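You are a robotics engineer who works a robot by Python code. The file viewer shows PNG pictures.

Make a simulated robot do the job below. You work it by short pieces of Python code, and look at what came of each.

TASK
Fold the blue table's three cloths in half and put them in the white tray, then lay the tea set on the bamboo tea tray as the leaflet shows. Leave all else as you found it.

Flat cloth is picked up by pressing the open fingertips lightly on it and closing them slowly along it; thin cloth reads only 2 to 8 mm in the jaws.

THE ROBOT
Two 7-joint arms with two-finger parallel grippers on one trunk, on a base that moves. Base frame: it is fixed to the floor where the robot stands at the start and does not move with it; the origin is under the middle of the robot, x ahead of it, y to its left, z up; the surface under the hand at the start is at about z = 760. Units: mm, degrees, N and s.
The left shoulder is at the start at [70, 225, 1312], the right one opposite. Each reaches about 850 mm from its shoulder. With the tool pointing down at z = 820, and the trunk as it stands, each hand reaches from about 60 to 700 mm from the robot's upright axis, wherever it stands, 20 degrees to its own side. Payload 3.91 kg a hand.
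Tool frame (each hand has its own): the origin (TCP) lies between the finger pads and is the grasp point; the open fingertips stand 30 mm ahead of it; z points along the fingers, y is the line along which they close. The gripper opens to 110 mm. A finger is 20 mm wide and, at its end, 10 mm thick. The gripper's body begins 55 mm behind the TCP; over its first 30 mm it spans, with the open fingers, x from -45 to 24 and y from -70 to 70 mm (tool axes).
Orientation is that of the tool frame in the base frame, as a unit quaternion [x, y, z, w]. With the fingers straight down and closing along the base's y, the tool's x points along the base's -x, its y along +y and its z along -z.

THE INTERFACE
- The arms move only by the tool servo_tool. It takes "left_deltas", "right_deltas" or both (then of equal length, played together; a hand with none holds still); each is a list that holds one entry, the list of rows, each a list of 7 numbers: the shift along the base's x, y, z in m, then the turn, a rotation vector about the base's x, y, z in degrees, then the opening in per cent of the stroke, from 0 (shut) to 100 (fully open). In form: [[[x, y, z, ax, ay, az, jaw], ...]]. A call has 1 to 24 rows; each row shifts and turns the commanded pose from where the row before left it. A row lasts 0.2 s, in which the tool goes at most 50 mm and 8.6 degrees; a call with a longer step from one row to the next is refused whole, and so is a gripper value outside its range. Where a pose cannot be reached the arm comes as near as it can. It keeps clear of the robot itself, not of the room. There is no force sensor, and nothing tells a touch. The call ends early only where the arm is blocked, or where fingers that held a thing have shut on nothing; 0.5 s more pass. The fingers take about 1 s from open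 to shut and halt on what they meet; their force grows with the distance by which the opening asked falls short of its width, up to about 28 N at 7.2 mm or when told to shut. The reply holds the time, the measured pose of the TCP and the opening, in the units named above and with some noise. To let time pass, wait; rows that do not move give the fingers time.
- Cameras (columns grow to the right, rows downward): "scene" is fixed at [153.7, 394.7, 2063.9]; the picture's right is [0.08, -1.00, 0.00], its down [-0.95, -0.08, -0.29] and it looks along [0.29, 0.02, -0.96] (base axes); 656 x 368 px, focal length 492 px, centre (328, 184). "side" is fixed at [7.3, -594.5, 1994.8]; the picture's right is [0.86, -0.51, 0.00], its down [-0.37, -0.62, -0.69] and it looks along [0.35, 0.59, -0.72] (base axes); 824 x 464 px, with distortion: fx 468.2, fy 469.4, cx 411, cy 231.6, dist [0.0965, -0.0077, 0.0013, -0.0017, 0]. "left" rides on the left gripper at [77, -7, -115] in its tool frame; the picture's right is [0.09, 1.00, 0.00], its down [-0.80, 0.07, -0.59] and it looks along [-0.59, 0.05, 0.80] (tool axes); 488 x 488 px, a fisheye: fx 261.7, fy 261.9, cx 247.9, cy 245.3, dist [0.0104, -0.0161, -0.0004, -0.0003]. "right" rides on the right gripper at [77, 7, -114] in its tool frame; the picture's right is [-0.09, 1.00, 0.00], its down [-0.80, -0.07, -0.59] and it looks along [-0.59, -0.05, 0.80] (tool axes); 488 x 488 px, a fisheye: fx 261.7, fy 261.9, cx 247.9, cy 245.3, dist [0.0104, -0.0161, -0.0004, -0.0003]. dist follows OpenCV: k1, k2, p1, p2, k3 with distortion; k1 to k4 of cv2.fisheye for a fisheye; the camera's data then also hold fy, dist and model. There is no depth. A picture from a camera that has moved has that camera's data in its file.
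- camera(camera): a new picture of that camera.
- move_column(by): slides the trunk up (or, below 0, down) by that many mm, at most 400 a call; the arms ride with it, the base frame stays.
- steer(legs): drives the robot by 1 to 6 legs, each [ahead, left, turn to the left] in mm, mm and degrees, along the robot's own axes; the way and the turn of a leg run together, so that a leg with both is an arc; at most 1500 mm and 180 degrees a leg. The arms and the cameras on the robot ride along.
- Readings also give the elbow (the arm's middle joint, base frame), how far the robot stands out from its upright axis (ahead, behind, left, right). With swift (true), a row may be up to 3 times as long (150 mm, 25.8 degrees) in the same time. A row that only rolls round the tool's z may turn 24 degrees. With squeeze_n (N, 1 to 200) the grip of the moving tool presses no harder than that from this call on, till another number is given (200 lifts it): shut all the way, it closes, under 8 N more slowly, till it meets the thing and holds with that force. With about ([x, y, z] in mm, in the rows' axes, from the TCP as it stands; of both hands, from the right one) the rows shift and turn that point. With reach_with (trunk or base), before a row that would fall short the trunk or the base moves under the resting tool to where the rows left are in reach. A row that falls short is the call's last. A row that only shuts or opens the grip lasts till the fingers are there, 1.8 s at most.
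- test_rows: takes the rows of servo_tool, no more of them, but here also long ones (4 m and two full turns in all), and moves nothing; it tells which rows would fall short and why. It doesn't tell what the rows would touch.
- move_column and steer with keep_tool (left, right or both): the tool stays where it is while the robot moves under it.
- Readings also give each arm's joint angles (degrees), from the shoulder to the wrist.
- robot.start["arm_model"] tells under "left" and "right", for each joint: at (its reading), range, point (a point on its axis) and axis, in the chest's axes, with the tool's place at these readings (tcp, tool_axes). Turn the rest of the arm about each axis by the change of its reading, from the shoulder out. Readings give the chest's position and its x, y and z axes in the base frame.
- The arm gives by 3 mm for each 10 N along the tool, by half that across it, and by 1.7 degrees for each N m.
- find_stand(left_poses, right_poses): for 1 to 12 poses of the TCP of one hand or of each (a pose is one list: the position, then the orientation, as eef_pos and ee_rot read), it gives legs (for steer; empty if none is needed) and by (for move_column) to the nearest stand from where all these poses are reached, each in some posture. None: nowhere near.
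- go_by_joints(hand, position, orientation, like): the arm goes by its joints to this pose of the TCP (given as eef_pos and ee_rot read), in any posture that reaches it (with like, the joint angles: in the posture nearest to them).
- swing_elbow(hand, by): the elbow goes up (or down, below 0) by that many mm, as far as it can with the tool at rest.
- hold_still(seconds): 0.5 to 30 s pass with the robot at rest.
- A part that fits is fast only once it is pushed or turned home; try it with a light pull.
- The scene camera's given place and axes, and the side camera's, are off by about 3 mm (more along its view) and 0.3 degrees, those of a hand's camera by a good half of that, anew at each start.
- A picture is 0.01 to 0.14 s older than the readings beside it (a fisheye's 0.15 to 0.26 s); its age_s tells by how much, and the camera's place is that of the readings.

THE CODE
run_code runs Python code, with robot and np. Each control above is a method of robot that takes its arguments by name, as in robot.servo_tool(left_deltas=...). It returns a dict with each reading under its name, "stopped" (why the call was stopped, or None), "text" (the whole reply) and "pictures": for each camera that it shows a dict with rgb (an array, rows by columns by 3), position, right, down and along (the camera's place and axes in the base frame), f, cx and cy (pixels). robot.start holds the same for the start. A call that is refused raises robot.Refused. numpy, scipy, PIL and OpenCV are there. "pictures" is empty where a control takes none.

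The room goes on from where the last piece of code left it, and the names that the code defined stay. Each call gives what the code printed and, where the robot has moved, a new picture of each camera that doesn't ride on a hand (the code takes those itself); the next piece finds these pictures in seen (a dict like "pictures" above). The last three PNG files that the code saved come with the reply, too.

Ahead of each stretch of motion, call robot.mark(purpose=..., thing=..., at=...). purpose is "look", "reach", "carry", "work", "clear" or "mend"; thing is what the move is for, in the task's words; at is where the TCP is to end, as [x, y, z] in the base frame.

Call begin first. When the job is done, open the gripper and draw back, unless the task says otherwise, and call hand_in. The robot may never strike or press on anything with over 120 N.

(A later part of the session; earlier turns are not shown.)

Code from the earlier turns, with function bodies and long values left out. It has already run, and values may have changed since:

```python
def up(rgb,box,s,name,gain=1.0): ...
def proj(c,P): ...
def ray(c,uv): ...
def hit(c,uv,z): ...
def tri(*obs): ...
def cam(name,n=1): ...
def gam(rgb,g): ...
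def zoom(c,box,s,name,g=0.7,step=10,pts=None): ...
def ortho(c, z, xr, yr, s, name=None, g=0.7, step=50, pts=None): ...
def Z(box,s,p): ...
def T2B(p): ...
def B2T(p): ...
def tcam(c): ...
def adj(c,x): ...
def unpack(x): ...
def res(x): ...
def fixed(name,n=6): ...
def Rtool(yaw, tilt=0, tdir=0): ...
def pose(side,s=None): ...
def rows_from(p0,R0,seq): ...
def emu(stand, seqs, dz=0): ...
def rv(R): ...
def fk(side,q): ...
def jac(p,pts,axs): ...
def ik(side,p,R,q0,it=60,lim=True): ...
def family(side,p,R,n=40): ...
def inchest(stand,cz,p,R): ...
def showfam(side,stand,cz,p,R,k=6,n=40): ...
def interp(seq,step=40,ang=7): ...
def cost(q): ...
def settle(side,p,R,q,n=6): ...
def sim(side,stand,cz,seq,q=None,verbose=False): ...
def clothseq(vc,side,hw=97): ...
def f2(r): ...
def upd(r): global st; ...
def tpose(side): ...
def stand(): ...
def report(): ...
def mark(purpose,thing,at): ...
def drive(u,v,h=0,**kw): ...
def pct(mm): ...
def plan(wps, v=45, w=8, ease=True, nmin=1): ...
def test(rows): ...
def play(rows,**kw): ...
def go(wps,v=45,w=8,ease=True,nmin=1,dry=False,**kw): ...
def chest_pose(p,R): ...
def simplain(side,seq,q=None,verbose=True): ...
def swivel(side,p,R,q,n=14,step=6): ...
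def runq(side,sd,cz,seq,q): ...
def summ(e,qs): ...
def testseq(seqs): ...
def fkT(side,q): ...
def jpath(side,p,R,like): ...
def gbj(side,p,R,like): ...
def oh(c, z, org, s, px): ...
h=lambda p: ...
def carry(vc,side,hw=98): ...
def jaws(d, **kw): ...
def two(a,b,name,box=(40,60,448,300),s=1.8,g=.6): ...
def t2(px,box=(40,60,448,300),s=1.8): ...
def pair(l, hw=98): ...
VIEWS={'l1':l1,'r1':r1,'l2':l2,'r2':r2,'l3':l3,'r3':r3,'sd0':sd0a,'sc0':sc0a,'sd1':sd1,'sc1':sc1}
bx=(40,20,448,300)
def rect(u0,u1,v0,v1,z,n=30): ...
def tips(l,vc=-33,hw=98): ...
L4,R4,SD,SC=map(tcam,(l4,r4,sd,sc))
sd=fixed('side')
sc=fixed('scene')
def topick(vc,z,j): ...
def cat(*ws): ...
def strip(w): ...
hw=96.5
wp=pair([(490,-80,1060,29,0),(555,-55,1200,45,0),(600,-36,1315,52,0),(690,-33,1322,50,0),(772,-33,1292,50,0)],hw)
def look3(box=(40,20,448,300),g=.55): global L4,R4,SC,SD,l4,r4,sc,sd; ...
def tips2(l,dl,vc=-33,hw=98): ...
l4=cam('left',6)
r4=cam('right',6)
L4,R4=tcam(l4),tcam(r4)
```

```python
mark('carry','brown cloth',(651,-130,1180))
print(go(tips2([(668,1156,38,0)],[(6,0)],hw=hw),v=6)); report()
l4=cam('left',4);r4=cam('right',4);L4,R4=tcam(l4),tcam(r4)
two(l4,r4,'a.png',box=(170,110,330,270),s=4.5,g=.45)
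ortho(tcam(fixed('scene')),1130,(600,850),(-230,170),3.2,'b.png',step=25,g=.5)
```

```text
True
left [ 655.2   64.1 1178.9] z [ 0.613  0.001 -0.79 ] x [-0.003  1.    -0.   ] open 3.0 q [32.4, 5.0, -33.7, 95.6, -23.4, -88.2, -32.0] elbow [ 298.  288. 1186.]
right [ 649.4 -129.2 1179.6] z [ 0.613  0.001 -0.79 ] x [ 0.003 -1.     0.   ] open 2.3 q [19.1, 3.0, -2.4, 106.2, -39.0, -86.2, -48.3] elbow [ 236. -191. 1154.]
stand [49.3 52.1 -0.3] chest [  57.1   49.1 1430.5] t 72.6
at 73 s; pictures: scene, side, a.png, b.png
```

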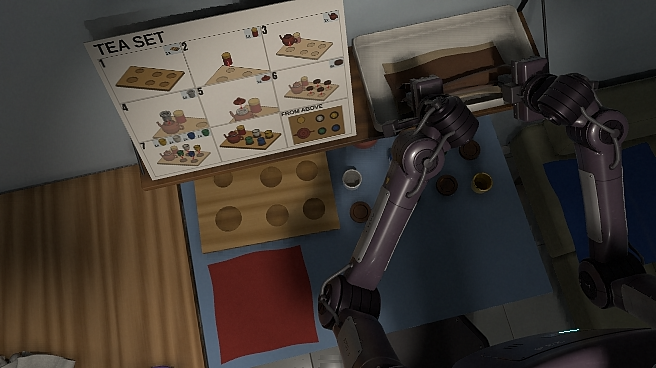

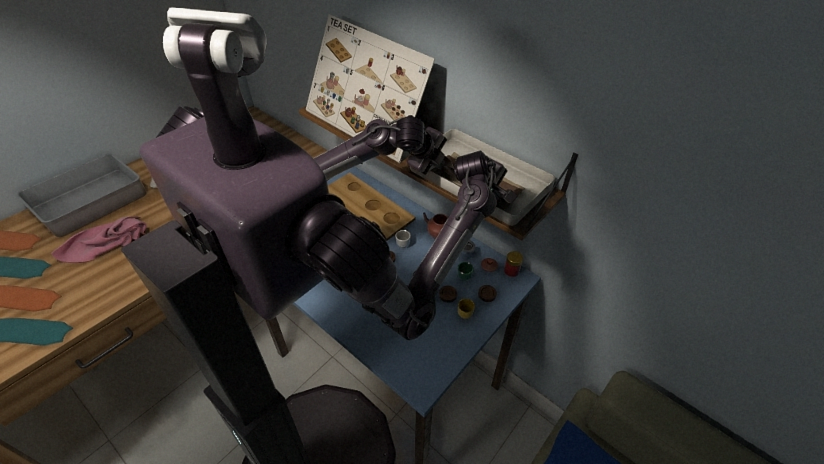

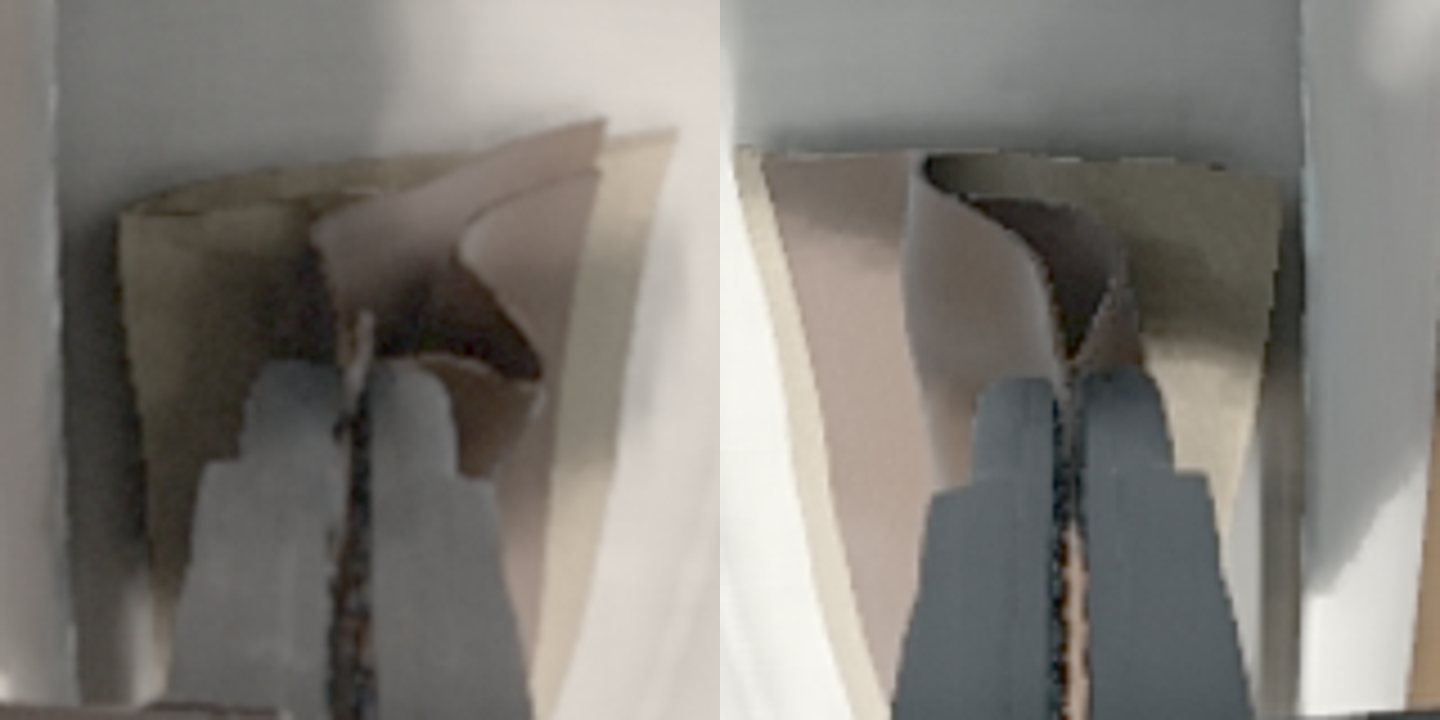

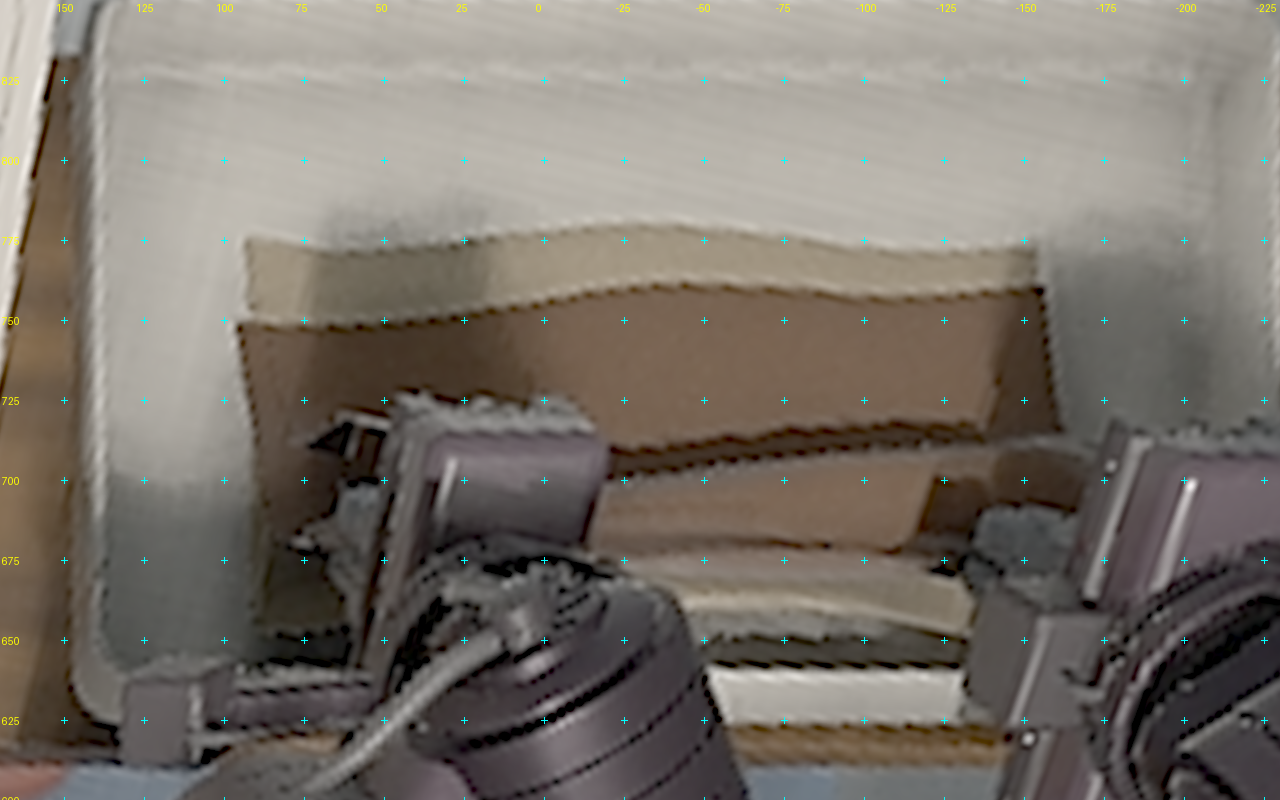

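```python
mark('mend','brown cloth',(668,-130,1178))
print(go(tips2([(686,1154,40,0)],[(10,0)],hw=hw),v=6)); report()
l4=cam('left',4);r4=cam('right',4);L4,R4=tcam(l4),tcam(r4)
two(l4,r4,'a.png',box=(170,110,330,270),s=4.5,g=.45)
ortho(tcam(fixed('scene')),1130,(600,850),(-230,170),3.2,'b.png',step=25,g=.5)
```

```text
True
left [ 676.5   63.3 1177.9] z [ 0.647 -0.005 -0.762] x [ 0.006  1.    -0.001] open 3.0 q [35.5, 6.8, -36.2, 92.1, -22.3, -83.6, -31.0] elbow [ 310.  297. 1196.]
right [ 666.7 -129.7 1176.8] z [ 0.648  0.004 -0.762] x [ 0.002 -1.    -0.003] open 2.3 q [20.5, 7.3, -5.7, 103.6, -36.6, -81.0, -46.1] elbow [ 242. -213. 1159.]
stand [49.3 52.1 -0.3] chest [  57.3   49.  1430.5] t 74.5
at 75 s; pictures: scene, side, a.png, b.png
```

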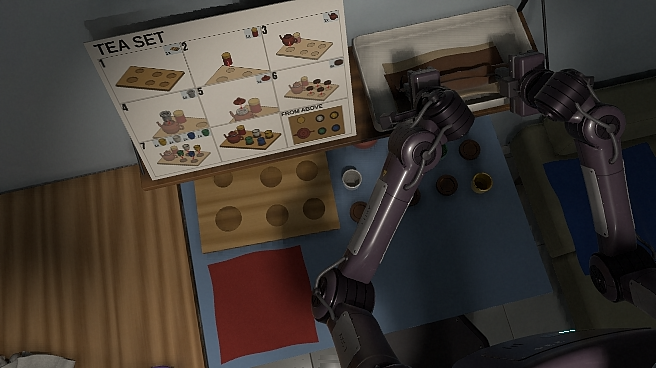

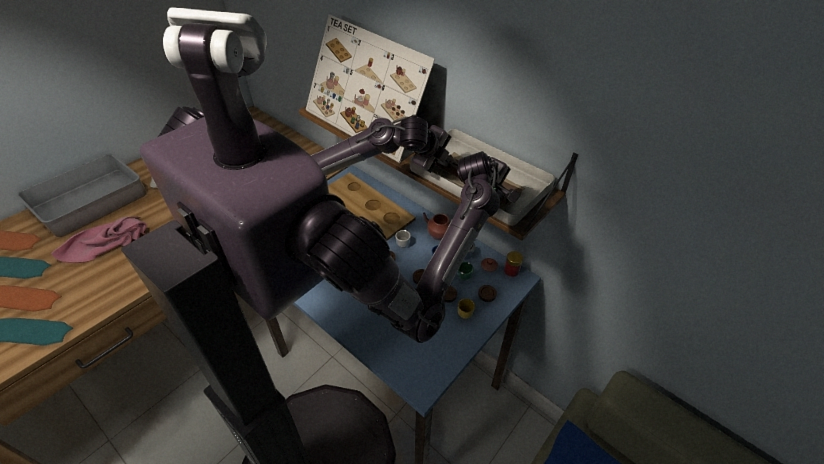

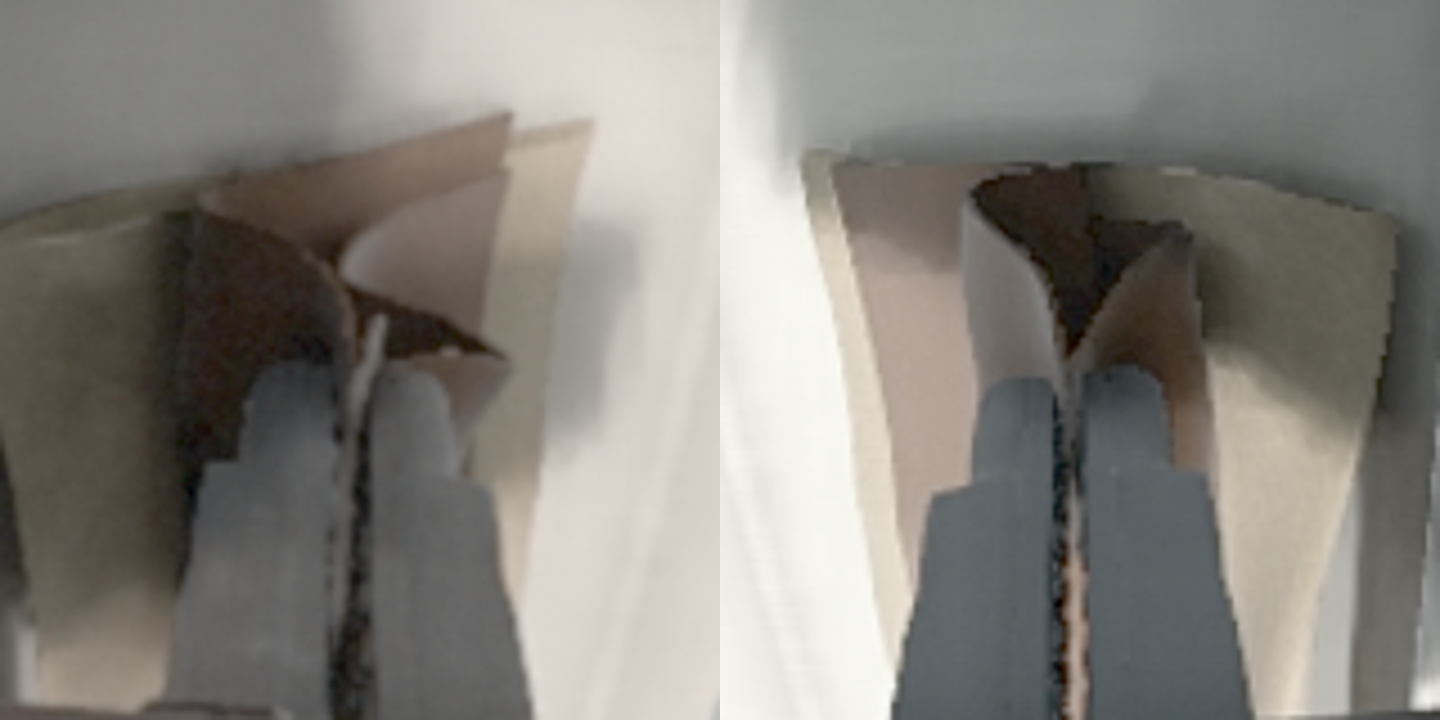

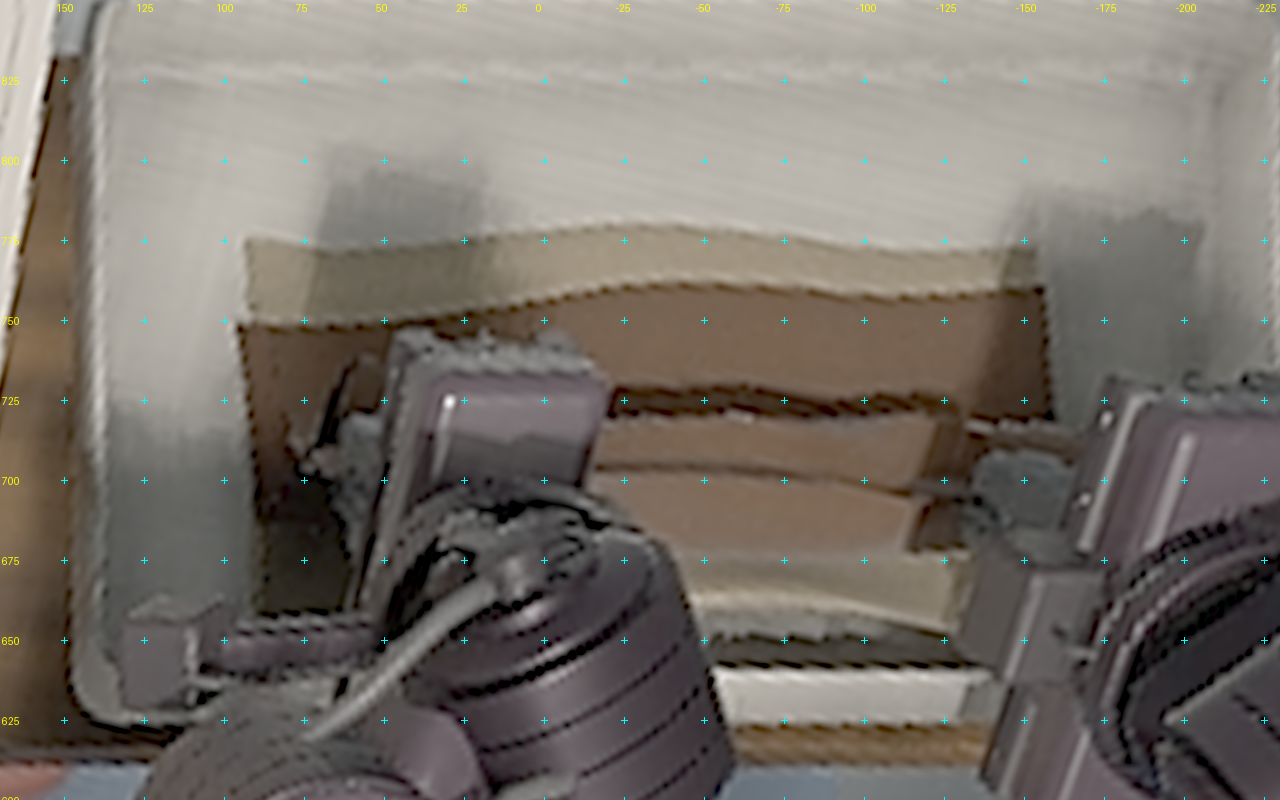

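```python
mark('mend','brown cloth',(780,-130,1275))
print(go(tips2([(712,1196,44,0),(752,1242,48,0),(785,1258,50,0),(804,1252,50,0)],[(8,4),(4,8),(2,10),(2,12)],hw=hw),v=20)); report()
look3()
```

```text
True
left [ 782.4   62.9 1259.2] z [ 0.767  0.003 -0.642] x [-0.004  1.     0.   ] open 3.0 q [54.0, 4.7, -39.0, 73.7, -18.9, -72.9, -32.6] elbow [ 375.  284. 1266.]
right [ 781.7 -130.  1270.8] z [ 0.766 -0.002 -0.643] x [ 0.    -1.     0.004] open 2.3 q [42.8, 10.1, -12.6, 84.1, -28.4, -72.4, -49.2] elbow [ 335. -225. 1226.]
stand [49.3 52.1 -0.3] chest [  58.8   48.9 1430.2] t 77.0
at 78 s; pictures: scene, side, a.png, b.png, c.png
```

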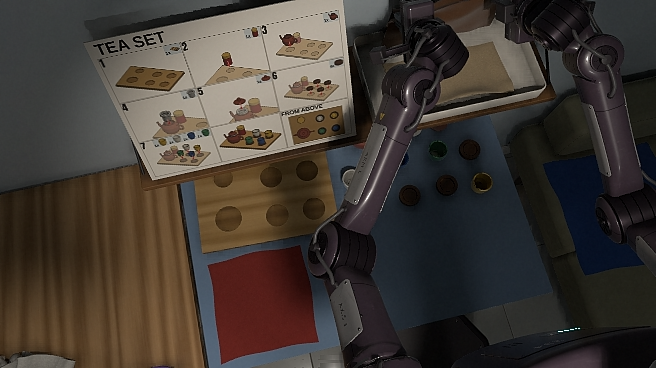

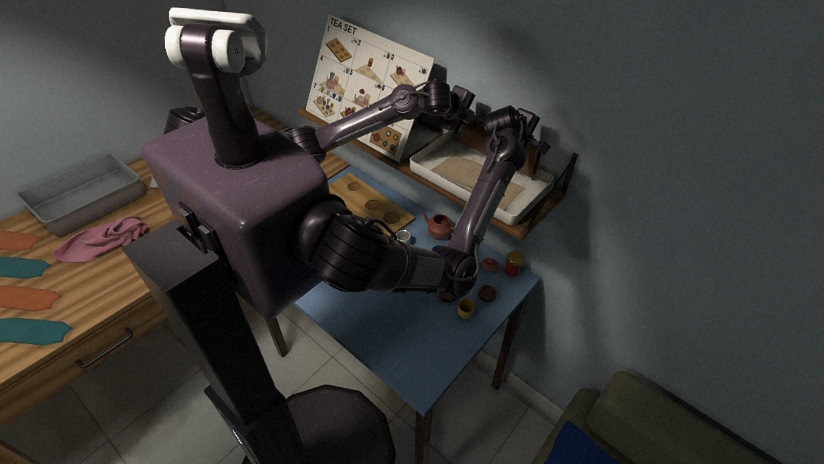

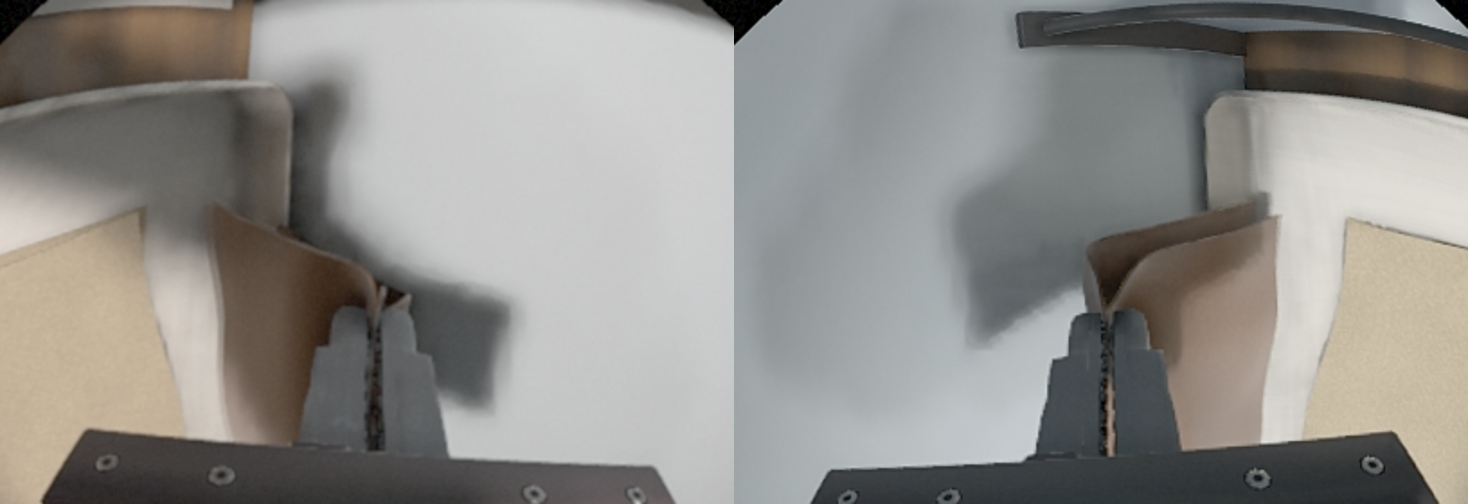

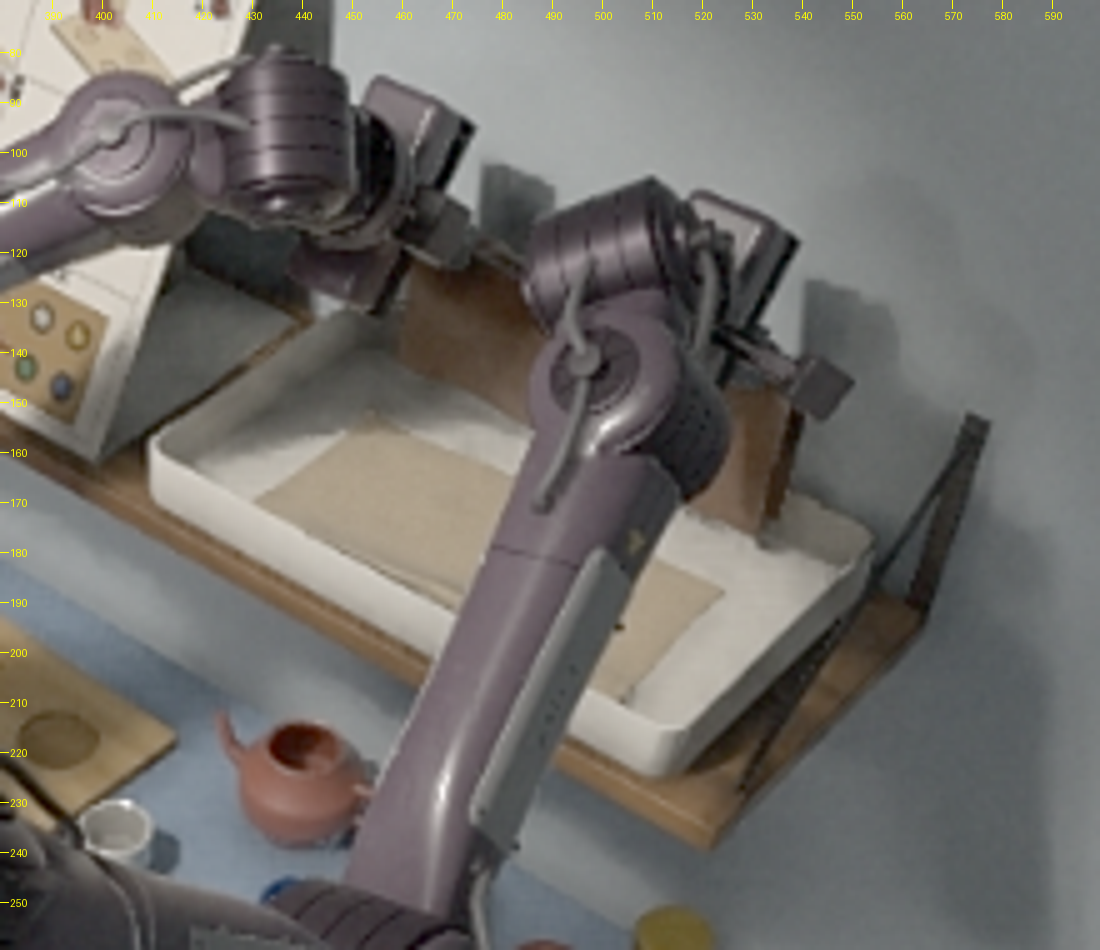

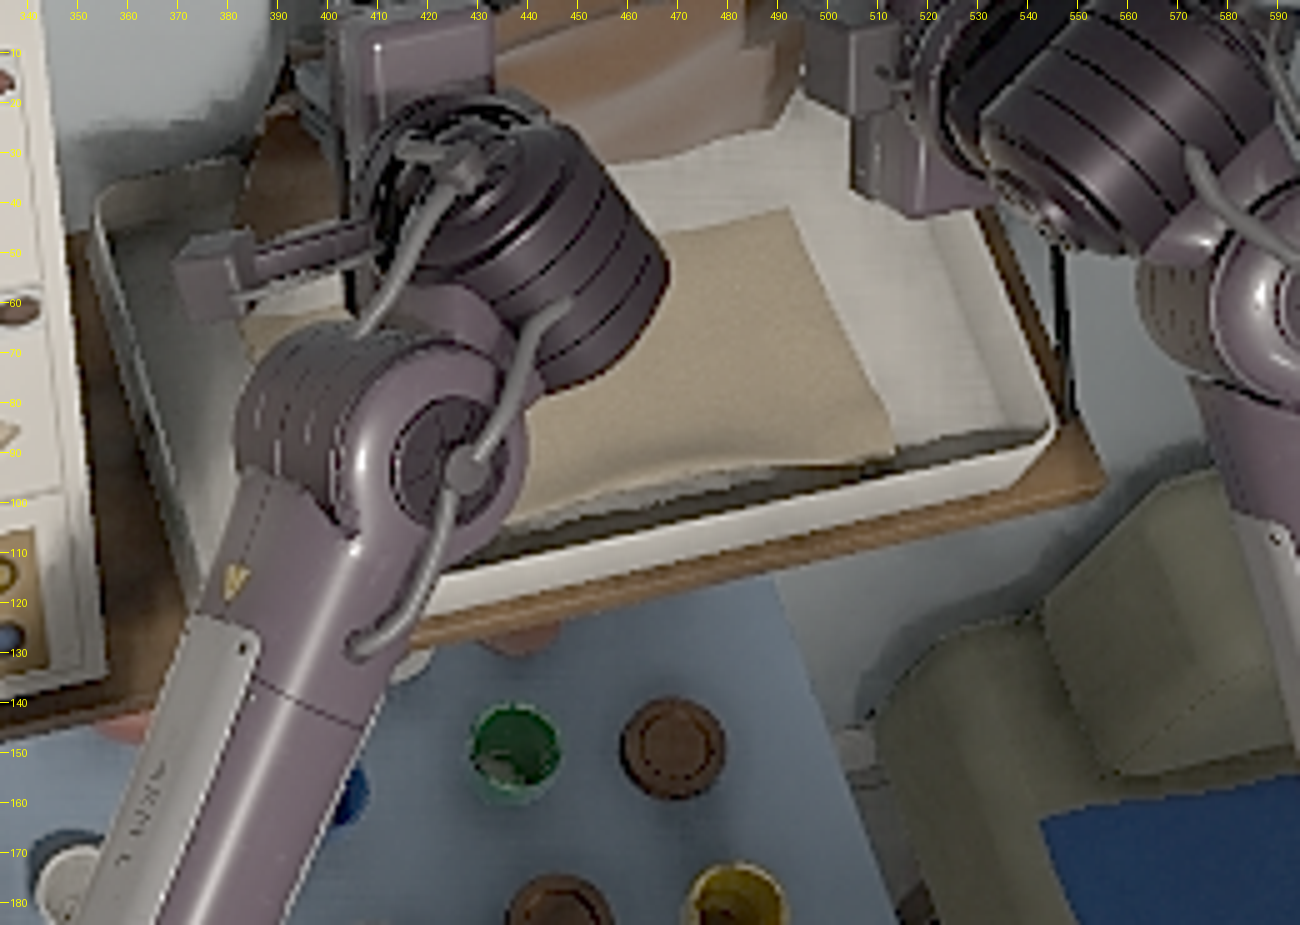

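```python
mark('carry','brown cloth',(669,-130,1165))
print(go(tips2([(799,1234,50,0),(777,1214,50,0),(745,1187,50,0),(715,1161,50,0),(692,1146,50,0)],[(2,14),(3,14),(6,10),(9,5),(11,0)],hw=hw),v=13)); report()
def look2():
    global l4,r4,L4,R4,SC
    l4=cam('left',4);r4=cam('right',4);L4,R4=tcam(l4),tcam(r4)
    two(l4,r4,'a.png',box=(170,110,330,270),s=4.5,g=.45)
    SC=tcam(fixed('scene'));ortho(SC,1130,(600,850),(-230,170),3.2,'b.png',step=25,g=.5)
look2()
```

```text
True
left [ 680.    63.6 1165.1] z [ 0.767  0.003 -0.642] x [-0.004  1.     0.   ] open 3.0 q [41.0, 18.0, -53.5, 94.5, -9.9, -74.8, -24.4] elbow [ 323.  350. 1219.]
right [ 668.7 -128.8 1166.9] z [ 0.766  0.002 -0.643] x [-0.001 -1.    -0.004] open 2.3 q [17.6, 22.5, -18.8, 107.1, -21.2, -67.1, -42.3] elbow [ 222. -285. 1170.]
stand [49.3 52.1 -0.3] chest [  57.1   48.9 1430.2] t 81.8
at 82 s; pictures: scene, side, a.png, b.png
```

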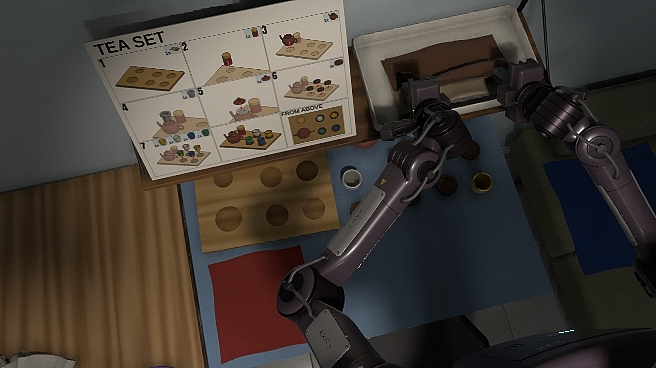

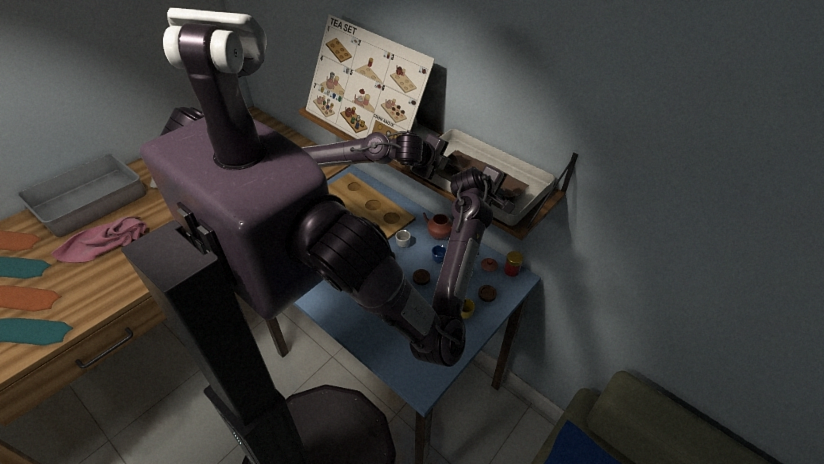

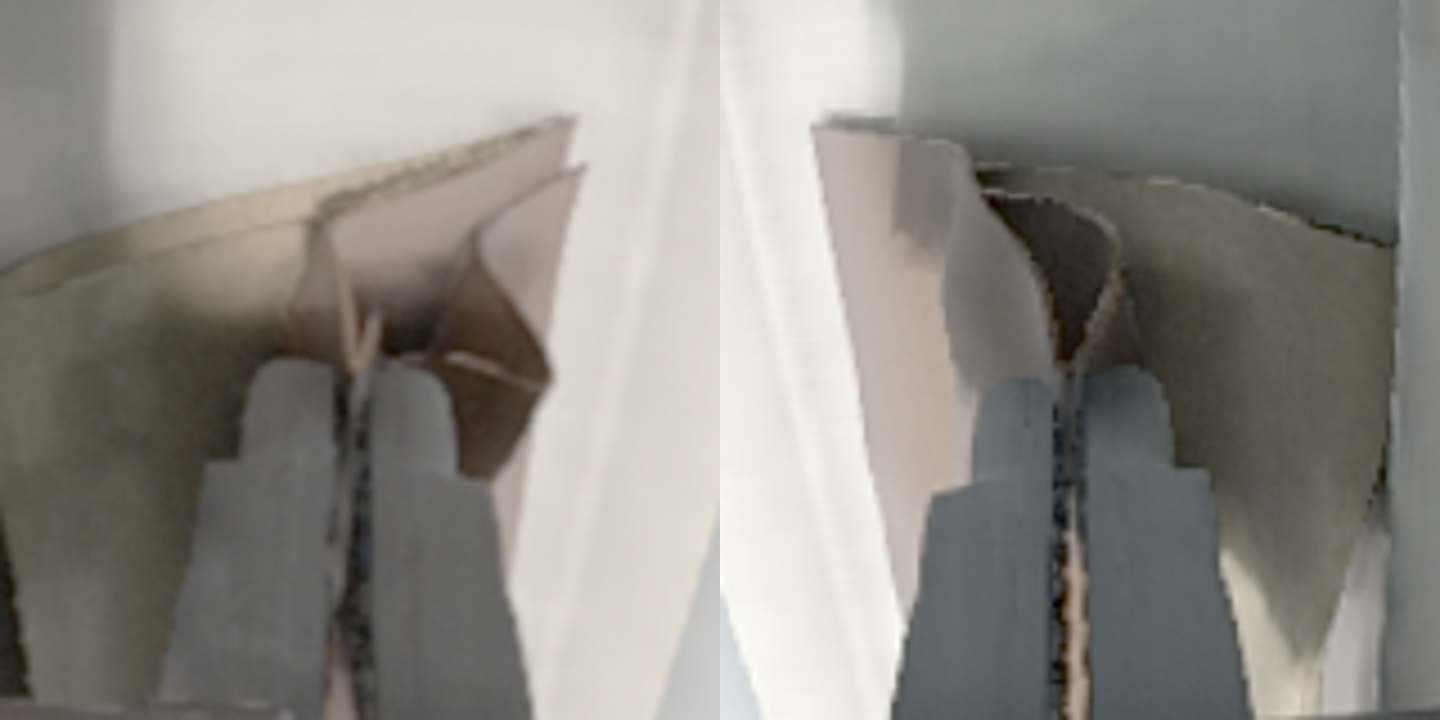

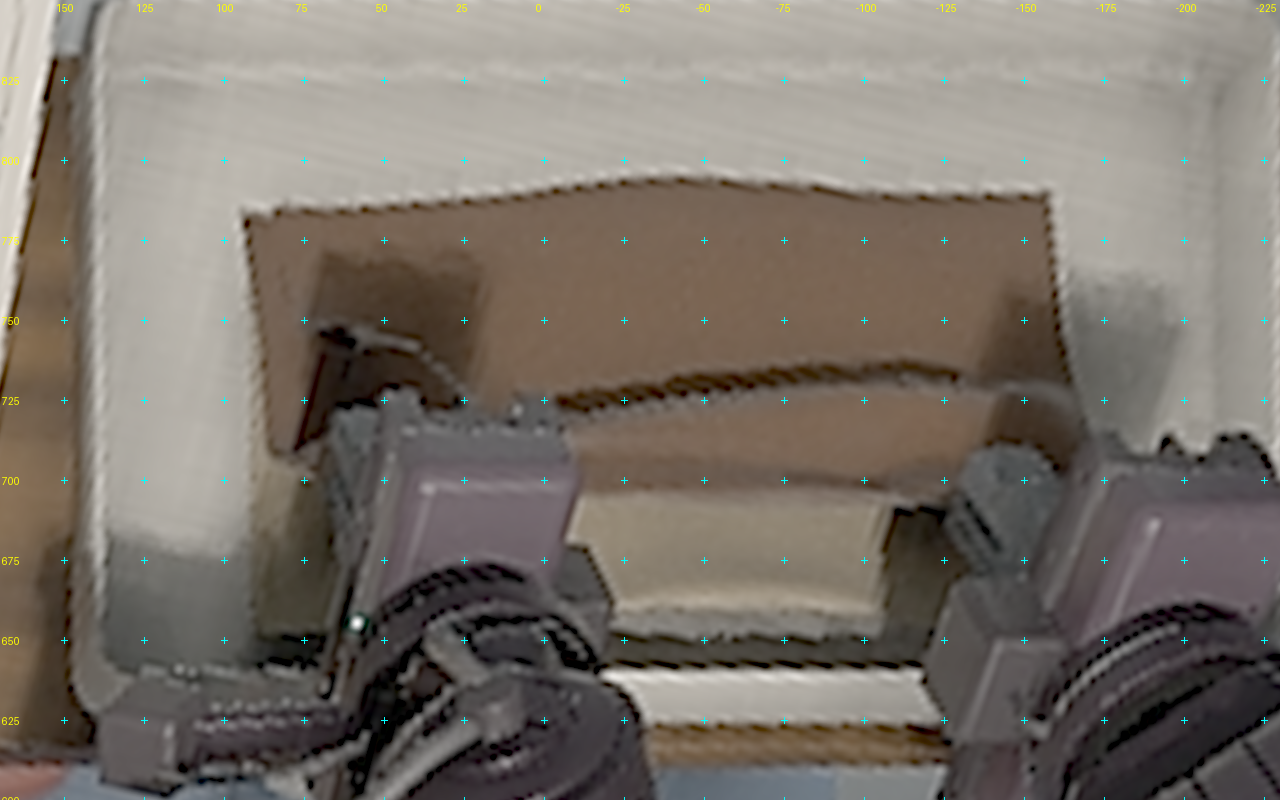

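```python
mark('clear','brown cloth',(580,-130,1225))
print(jaws({'left':[13],'right':[13]}))
print(go(tips2([(672,1163,50,13),(637,1193,48,18),(598,1207,46,30)],[(11,0),(8,0),(0,0)],hw=hw),v=[10,20,25])); report()
look2(); zoom(fixed('side'),(380,70,600,260),5,'c.png',g=.55)
```

```text
True
True
left [ 576.9   63.9 1227.9] z [ 0.718 -0.006 -0.696] x [ 0.005  1.    -0.003] open 29.9 q [29.4, 14.3, -43.1, 116.9, -15.9, -95.2, -29.0] elbow [ 281.  334. 1181.]
right [ 576.6 -129.7 1227.1] z [ 0.722 -0.001 -0.692] x [-0.001 -1.     0.001] open 30.4 q [7.0, 3.1, -1.9, 127.7, -36.8, -87.7, -50.1] elbow [ 175. -192. 1135.]
stand [49.3 52.1 -0.3] chest [  56.6   49.  1430.2] t 85.0
at 85 s; pictures: scene, side, a.png, b.png, c.png
```

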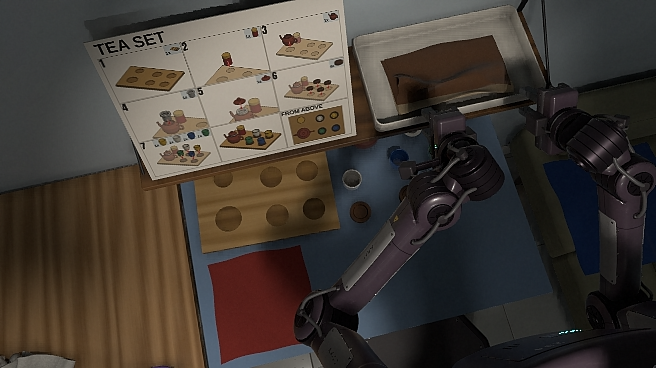

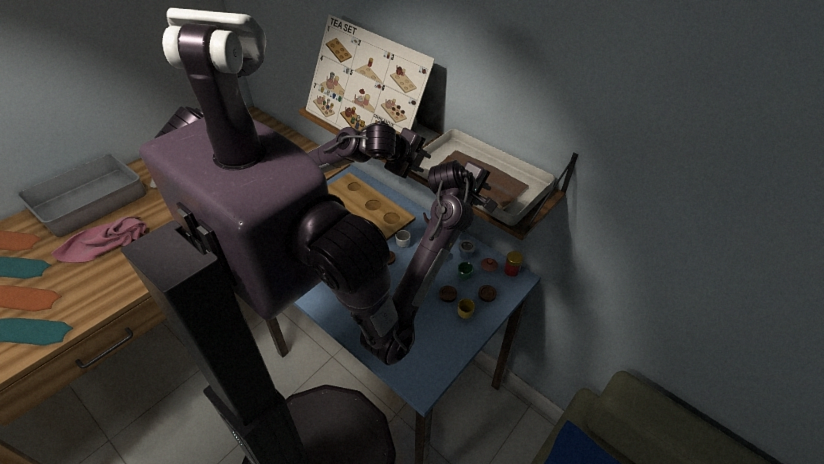

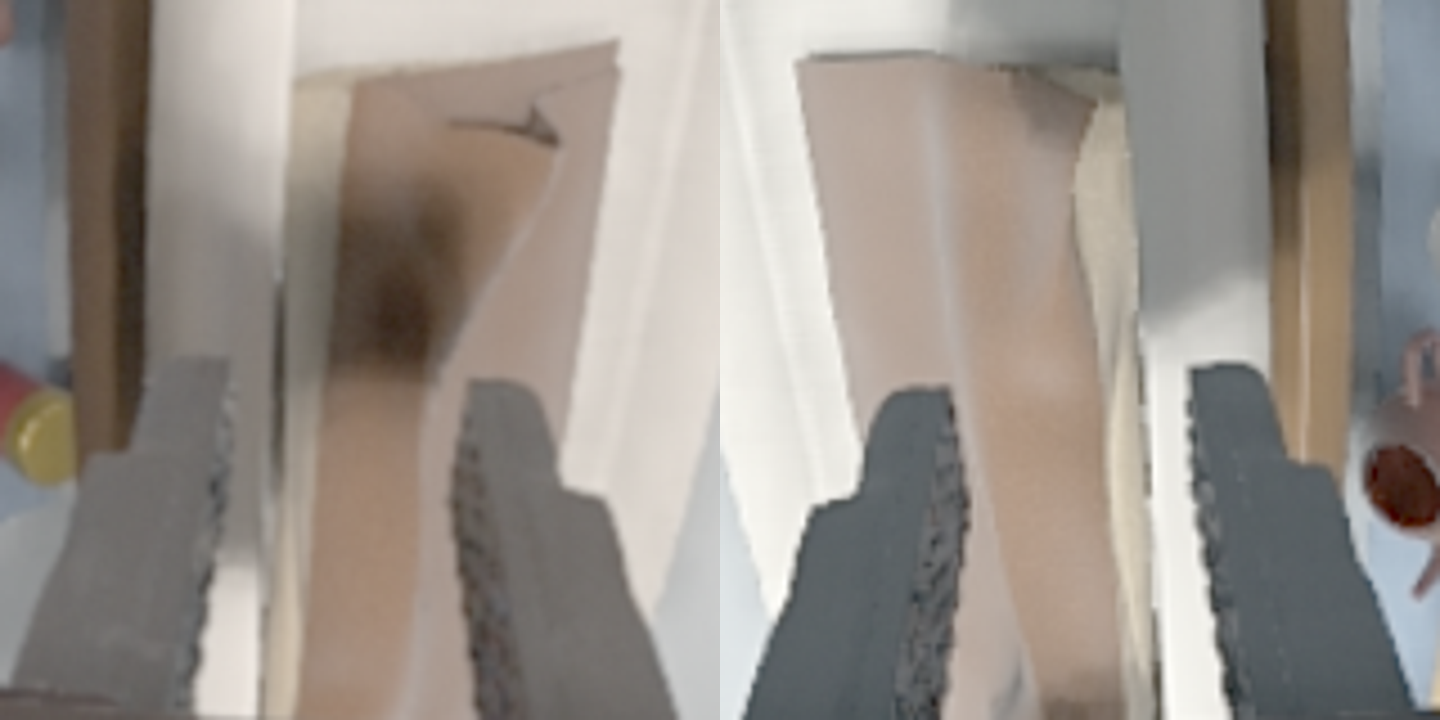

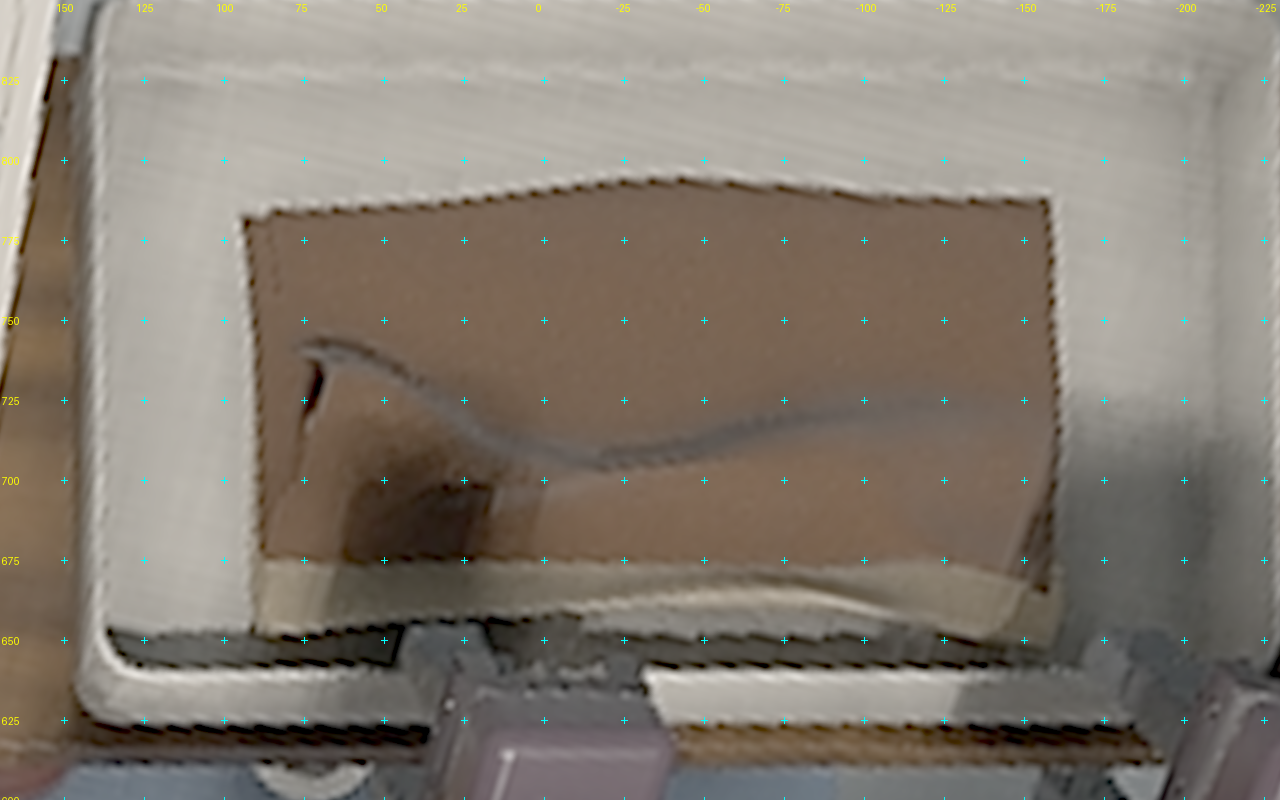

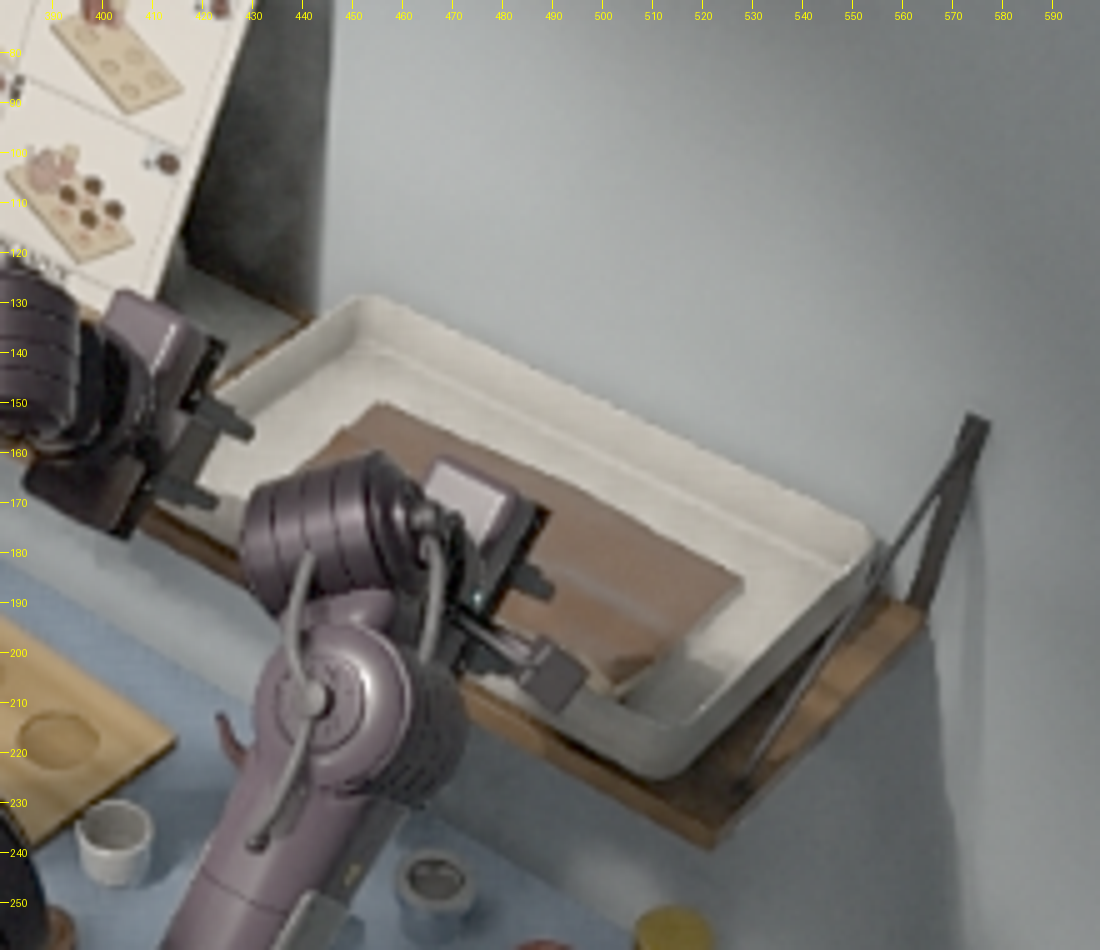

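```python
SD=tcam(fixed('side'))
bz=(170,110,330,270)
ap=t2((558,147),bz,4.5)
print('apex',tri((L4,ap),(SC,oh(SC,1130,(850,170),3.2,(312,352)))))
print('top corner',tri((L4,t2((622,66),bz,4.5)),(SC,oh(SC,1130,(850,170),3.2,(268,216)))))
print('bottom corner',tri((L4,t2((620,38),bz,4.5)),(SC,oh(SC,1130,(850,170),3.2,(242,217)))))
print('fold L',tri((L4,t2((352,84),bz,4.5)),(SC,oh(SC,1130,(850,170),3.2,(265,560)))))
print('tan fold R',tri((R4,t2((1115,72),bz,4.5)),(SC,oh(SC,1130,(850,170),3.2,(1058,600)))))
l4=cam('left',10);L4=tcam(l4)
zoom(L4,(210,105,330,215),9,'a.png',g=1.3)
zoom(SC,(370,20,520,120),9,'b.png',g=.5)
```

```text
apex (array([ 731.1,   76. , 1147.6]), [[0.1, -1.1], [0.6, -0.1]])
top corner (array([ 780.9,   88.5, 1132.6]), [[0.0, 1.2], [-0.7, 0.2]])
bottom corner (array([ 782.,   96., 1130.]), [[0.1, 1.2], [-0.7, 0.2]])
fold L (array([ 674.1,   89.4, 1131.9]), [[0.1, 1.7], [-0.8, 0.2]])
tan fold R (array([ 663.6, -161.8, 1128. ]), [[0.2, 0.1], [0.0, -0.1]])
at 85 s; pictures: a.png, b.png
```

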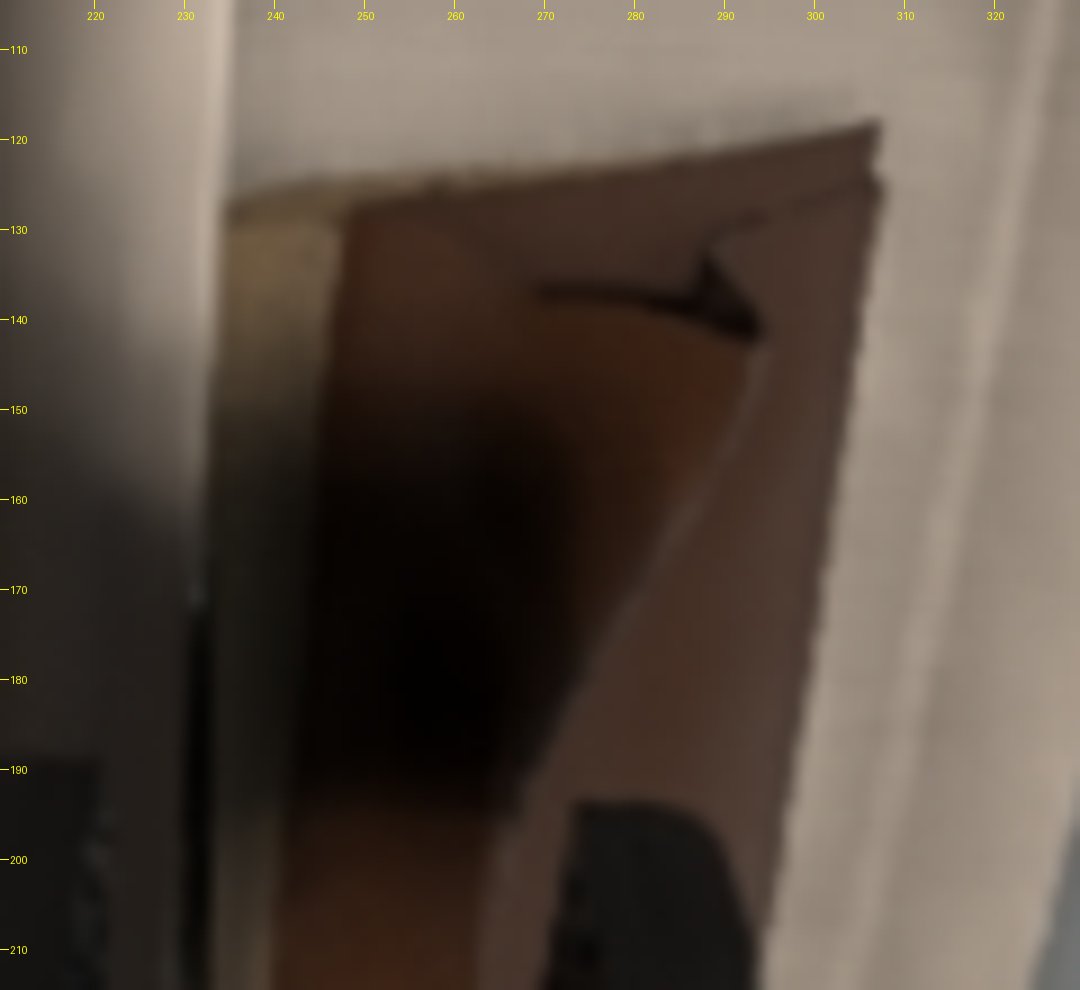

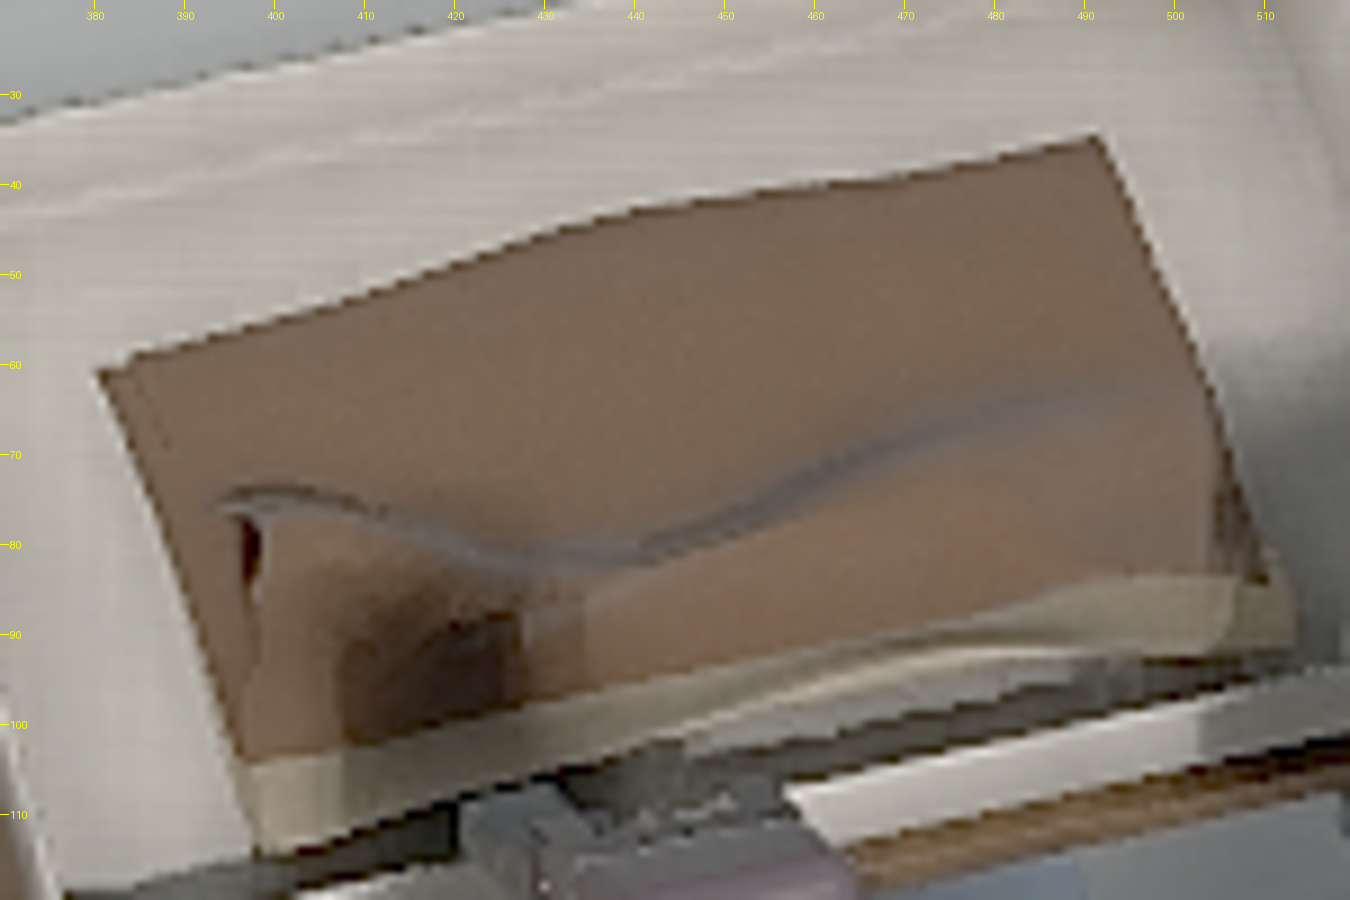

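```python
mark('reach','red cloth',(381.7,577,790))
r=drive(50,320,0); report()
vr=478.8
down=cat(pair([(535,270,1150,38,40),(470,365,1020,22,50),(400,462,895,5,50)]),topick(vr,822,50))
print(testseq(strip(cat(down,topick(vr,789,50),pair([(381,vr,860,1,0),(396,vr-8,920,8,0),(432,430,985,18,0),(490,330,1070,30,0)])))))
l1=cam('left',3);r1=cam('right',3);VIEWS['l7']=l1;VIEWS['r7']=r1
ortho(tcam(fixed('scene')),762,(200,600),(300,700),2.6,'a.png',g=.5)
two(l1,r1,'b.png',box=(0,0,488,300),s=1.5)
```

```text
left [ 577.9  332.8 1228.2] z [ 0.719 -0.003 -0.695] x [ 0.001  1.    -0.003] open 29.9 q [29.4, 14.3, -43.1, 116.9, -15.9, -95.2, -29.0] elbow [ 281.  600. 1181.]
right [ 578.2  139.  1228.4] z [ 0.72  -0.003 -0.694] x [ 0.002 -1.     0.007] open 30.4 q [7.2, 3.0, -2.0, 127.7, -36.9, -88.2, -50.2] elbow [ 179.   75. 1136.]
stand [ 5.700e+01  3.167e+02 -3.000e-01] chest [  57.8  316.4 1430.2] t 87.5
every row is in reach
at 88 s; pictures: scene, side, a.png, b.png
```

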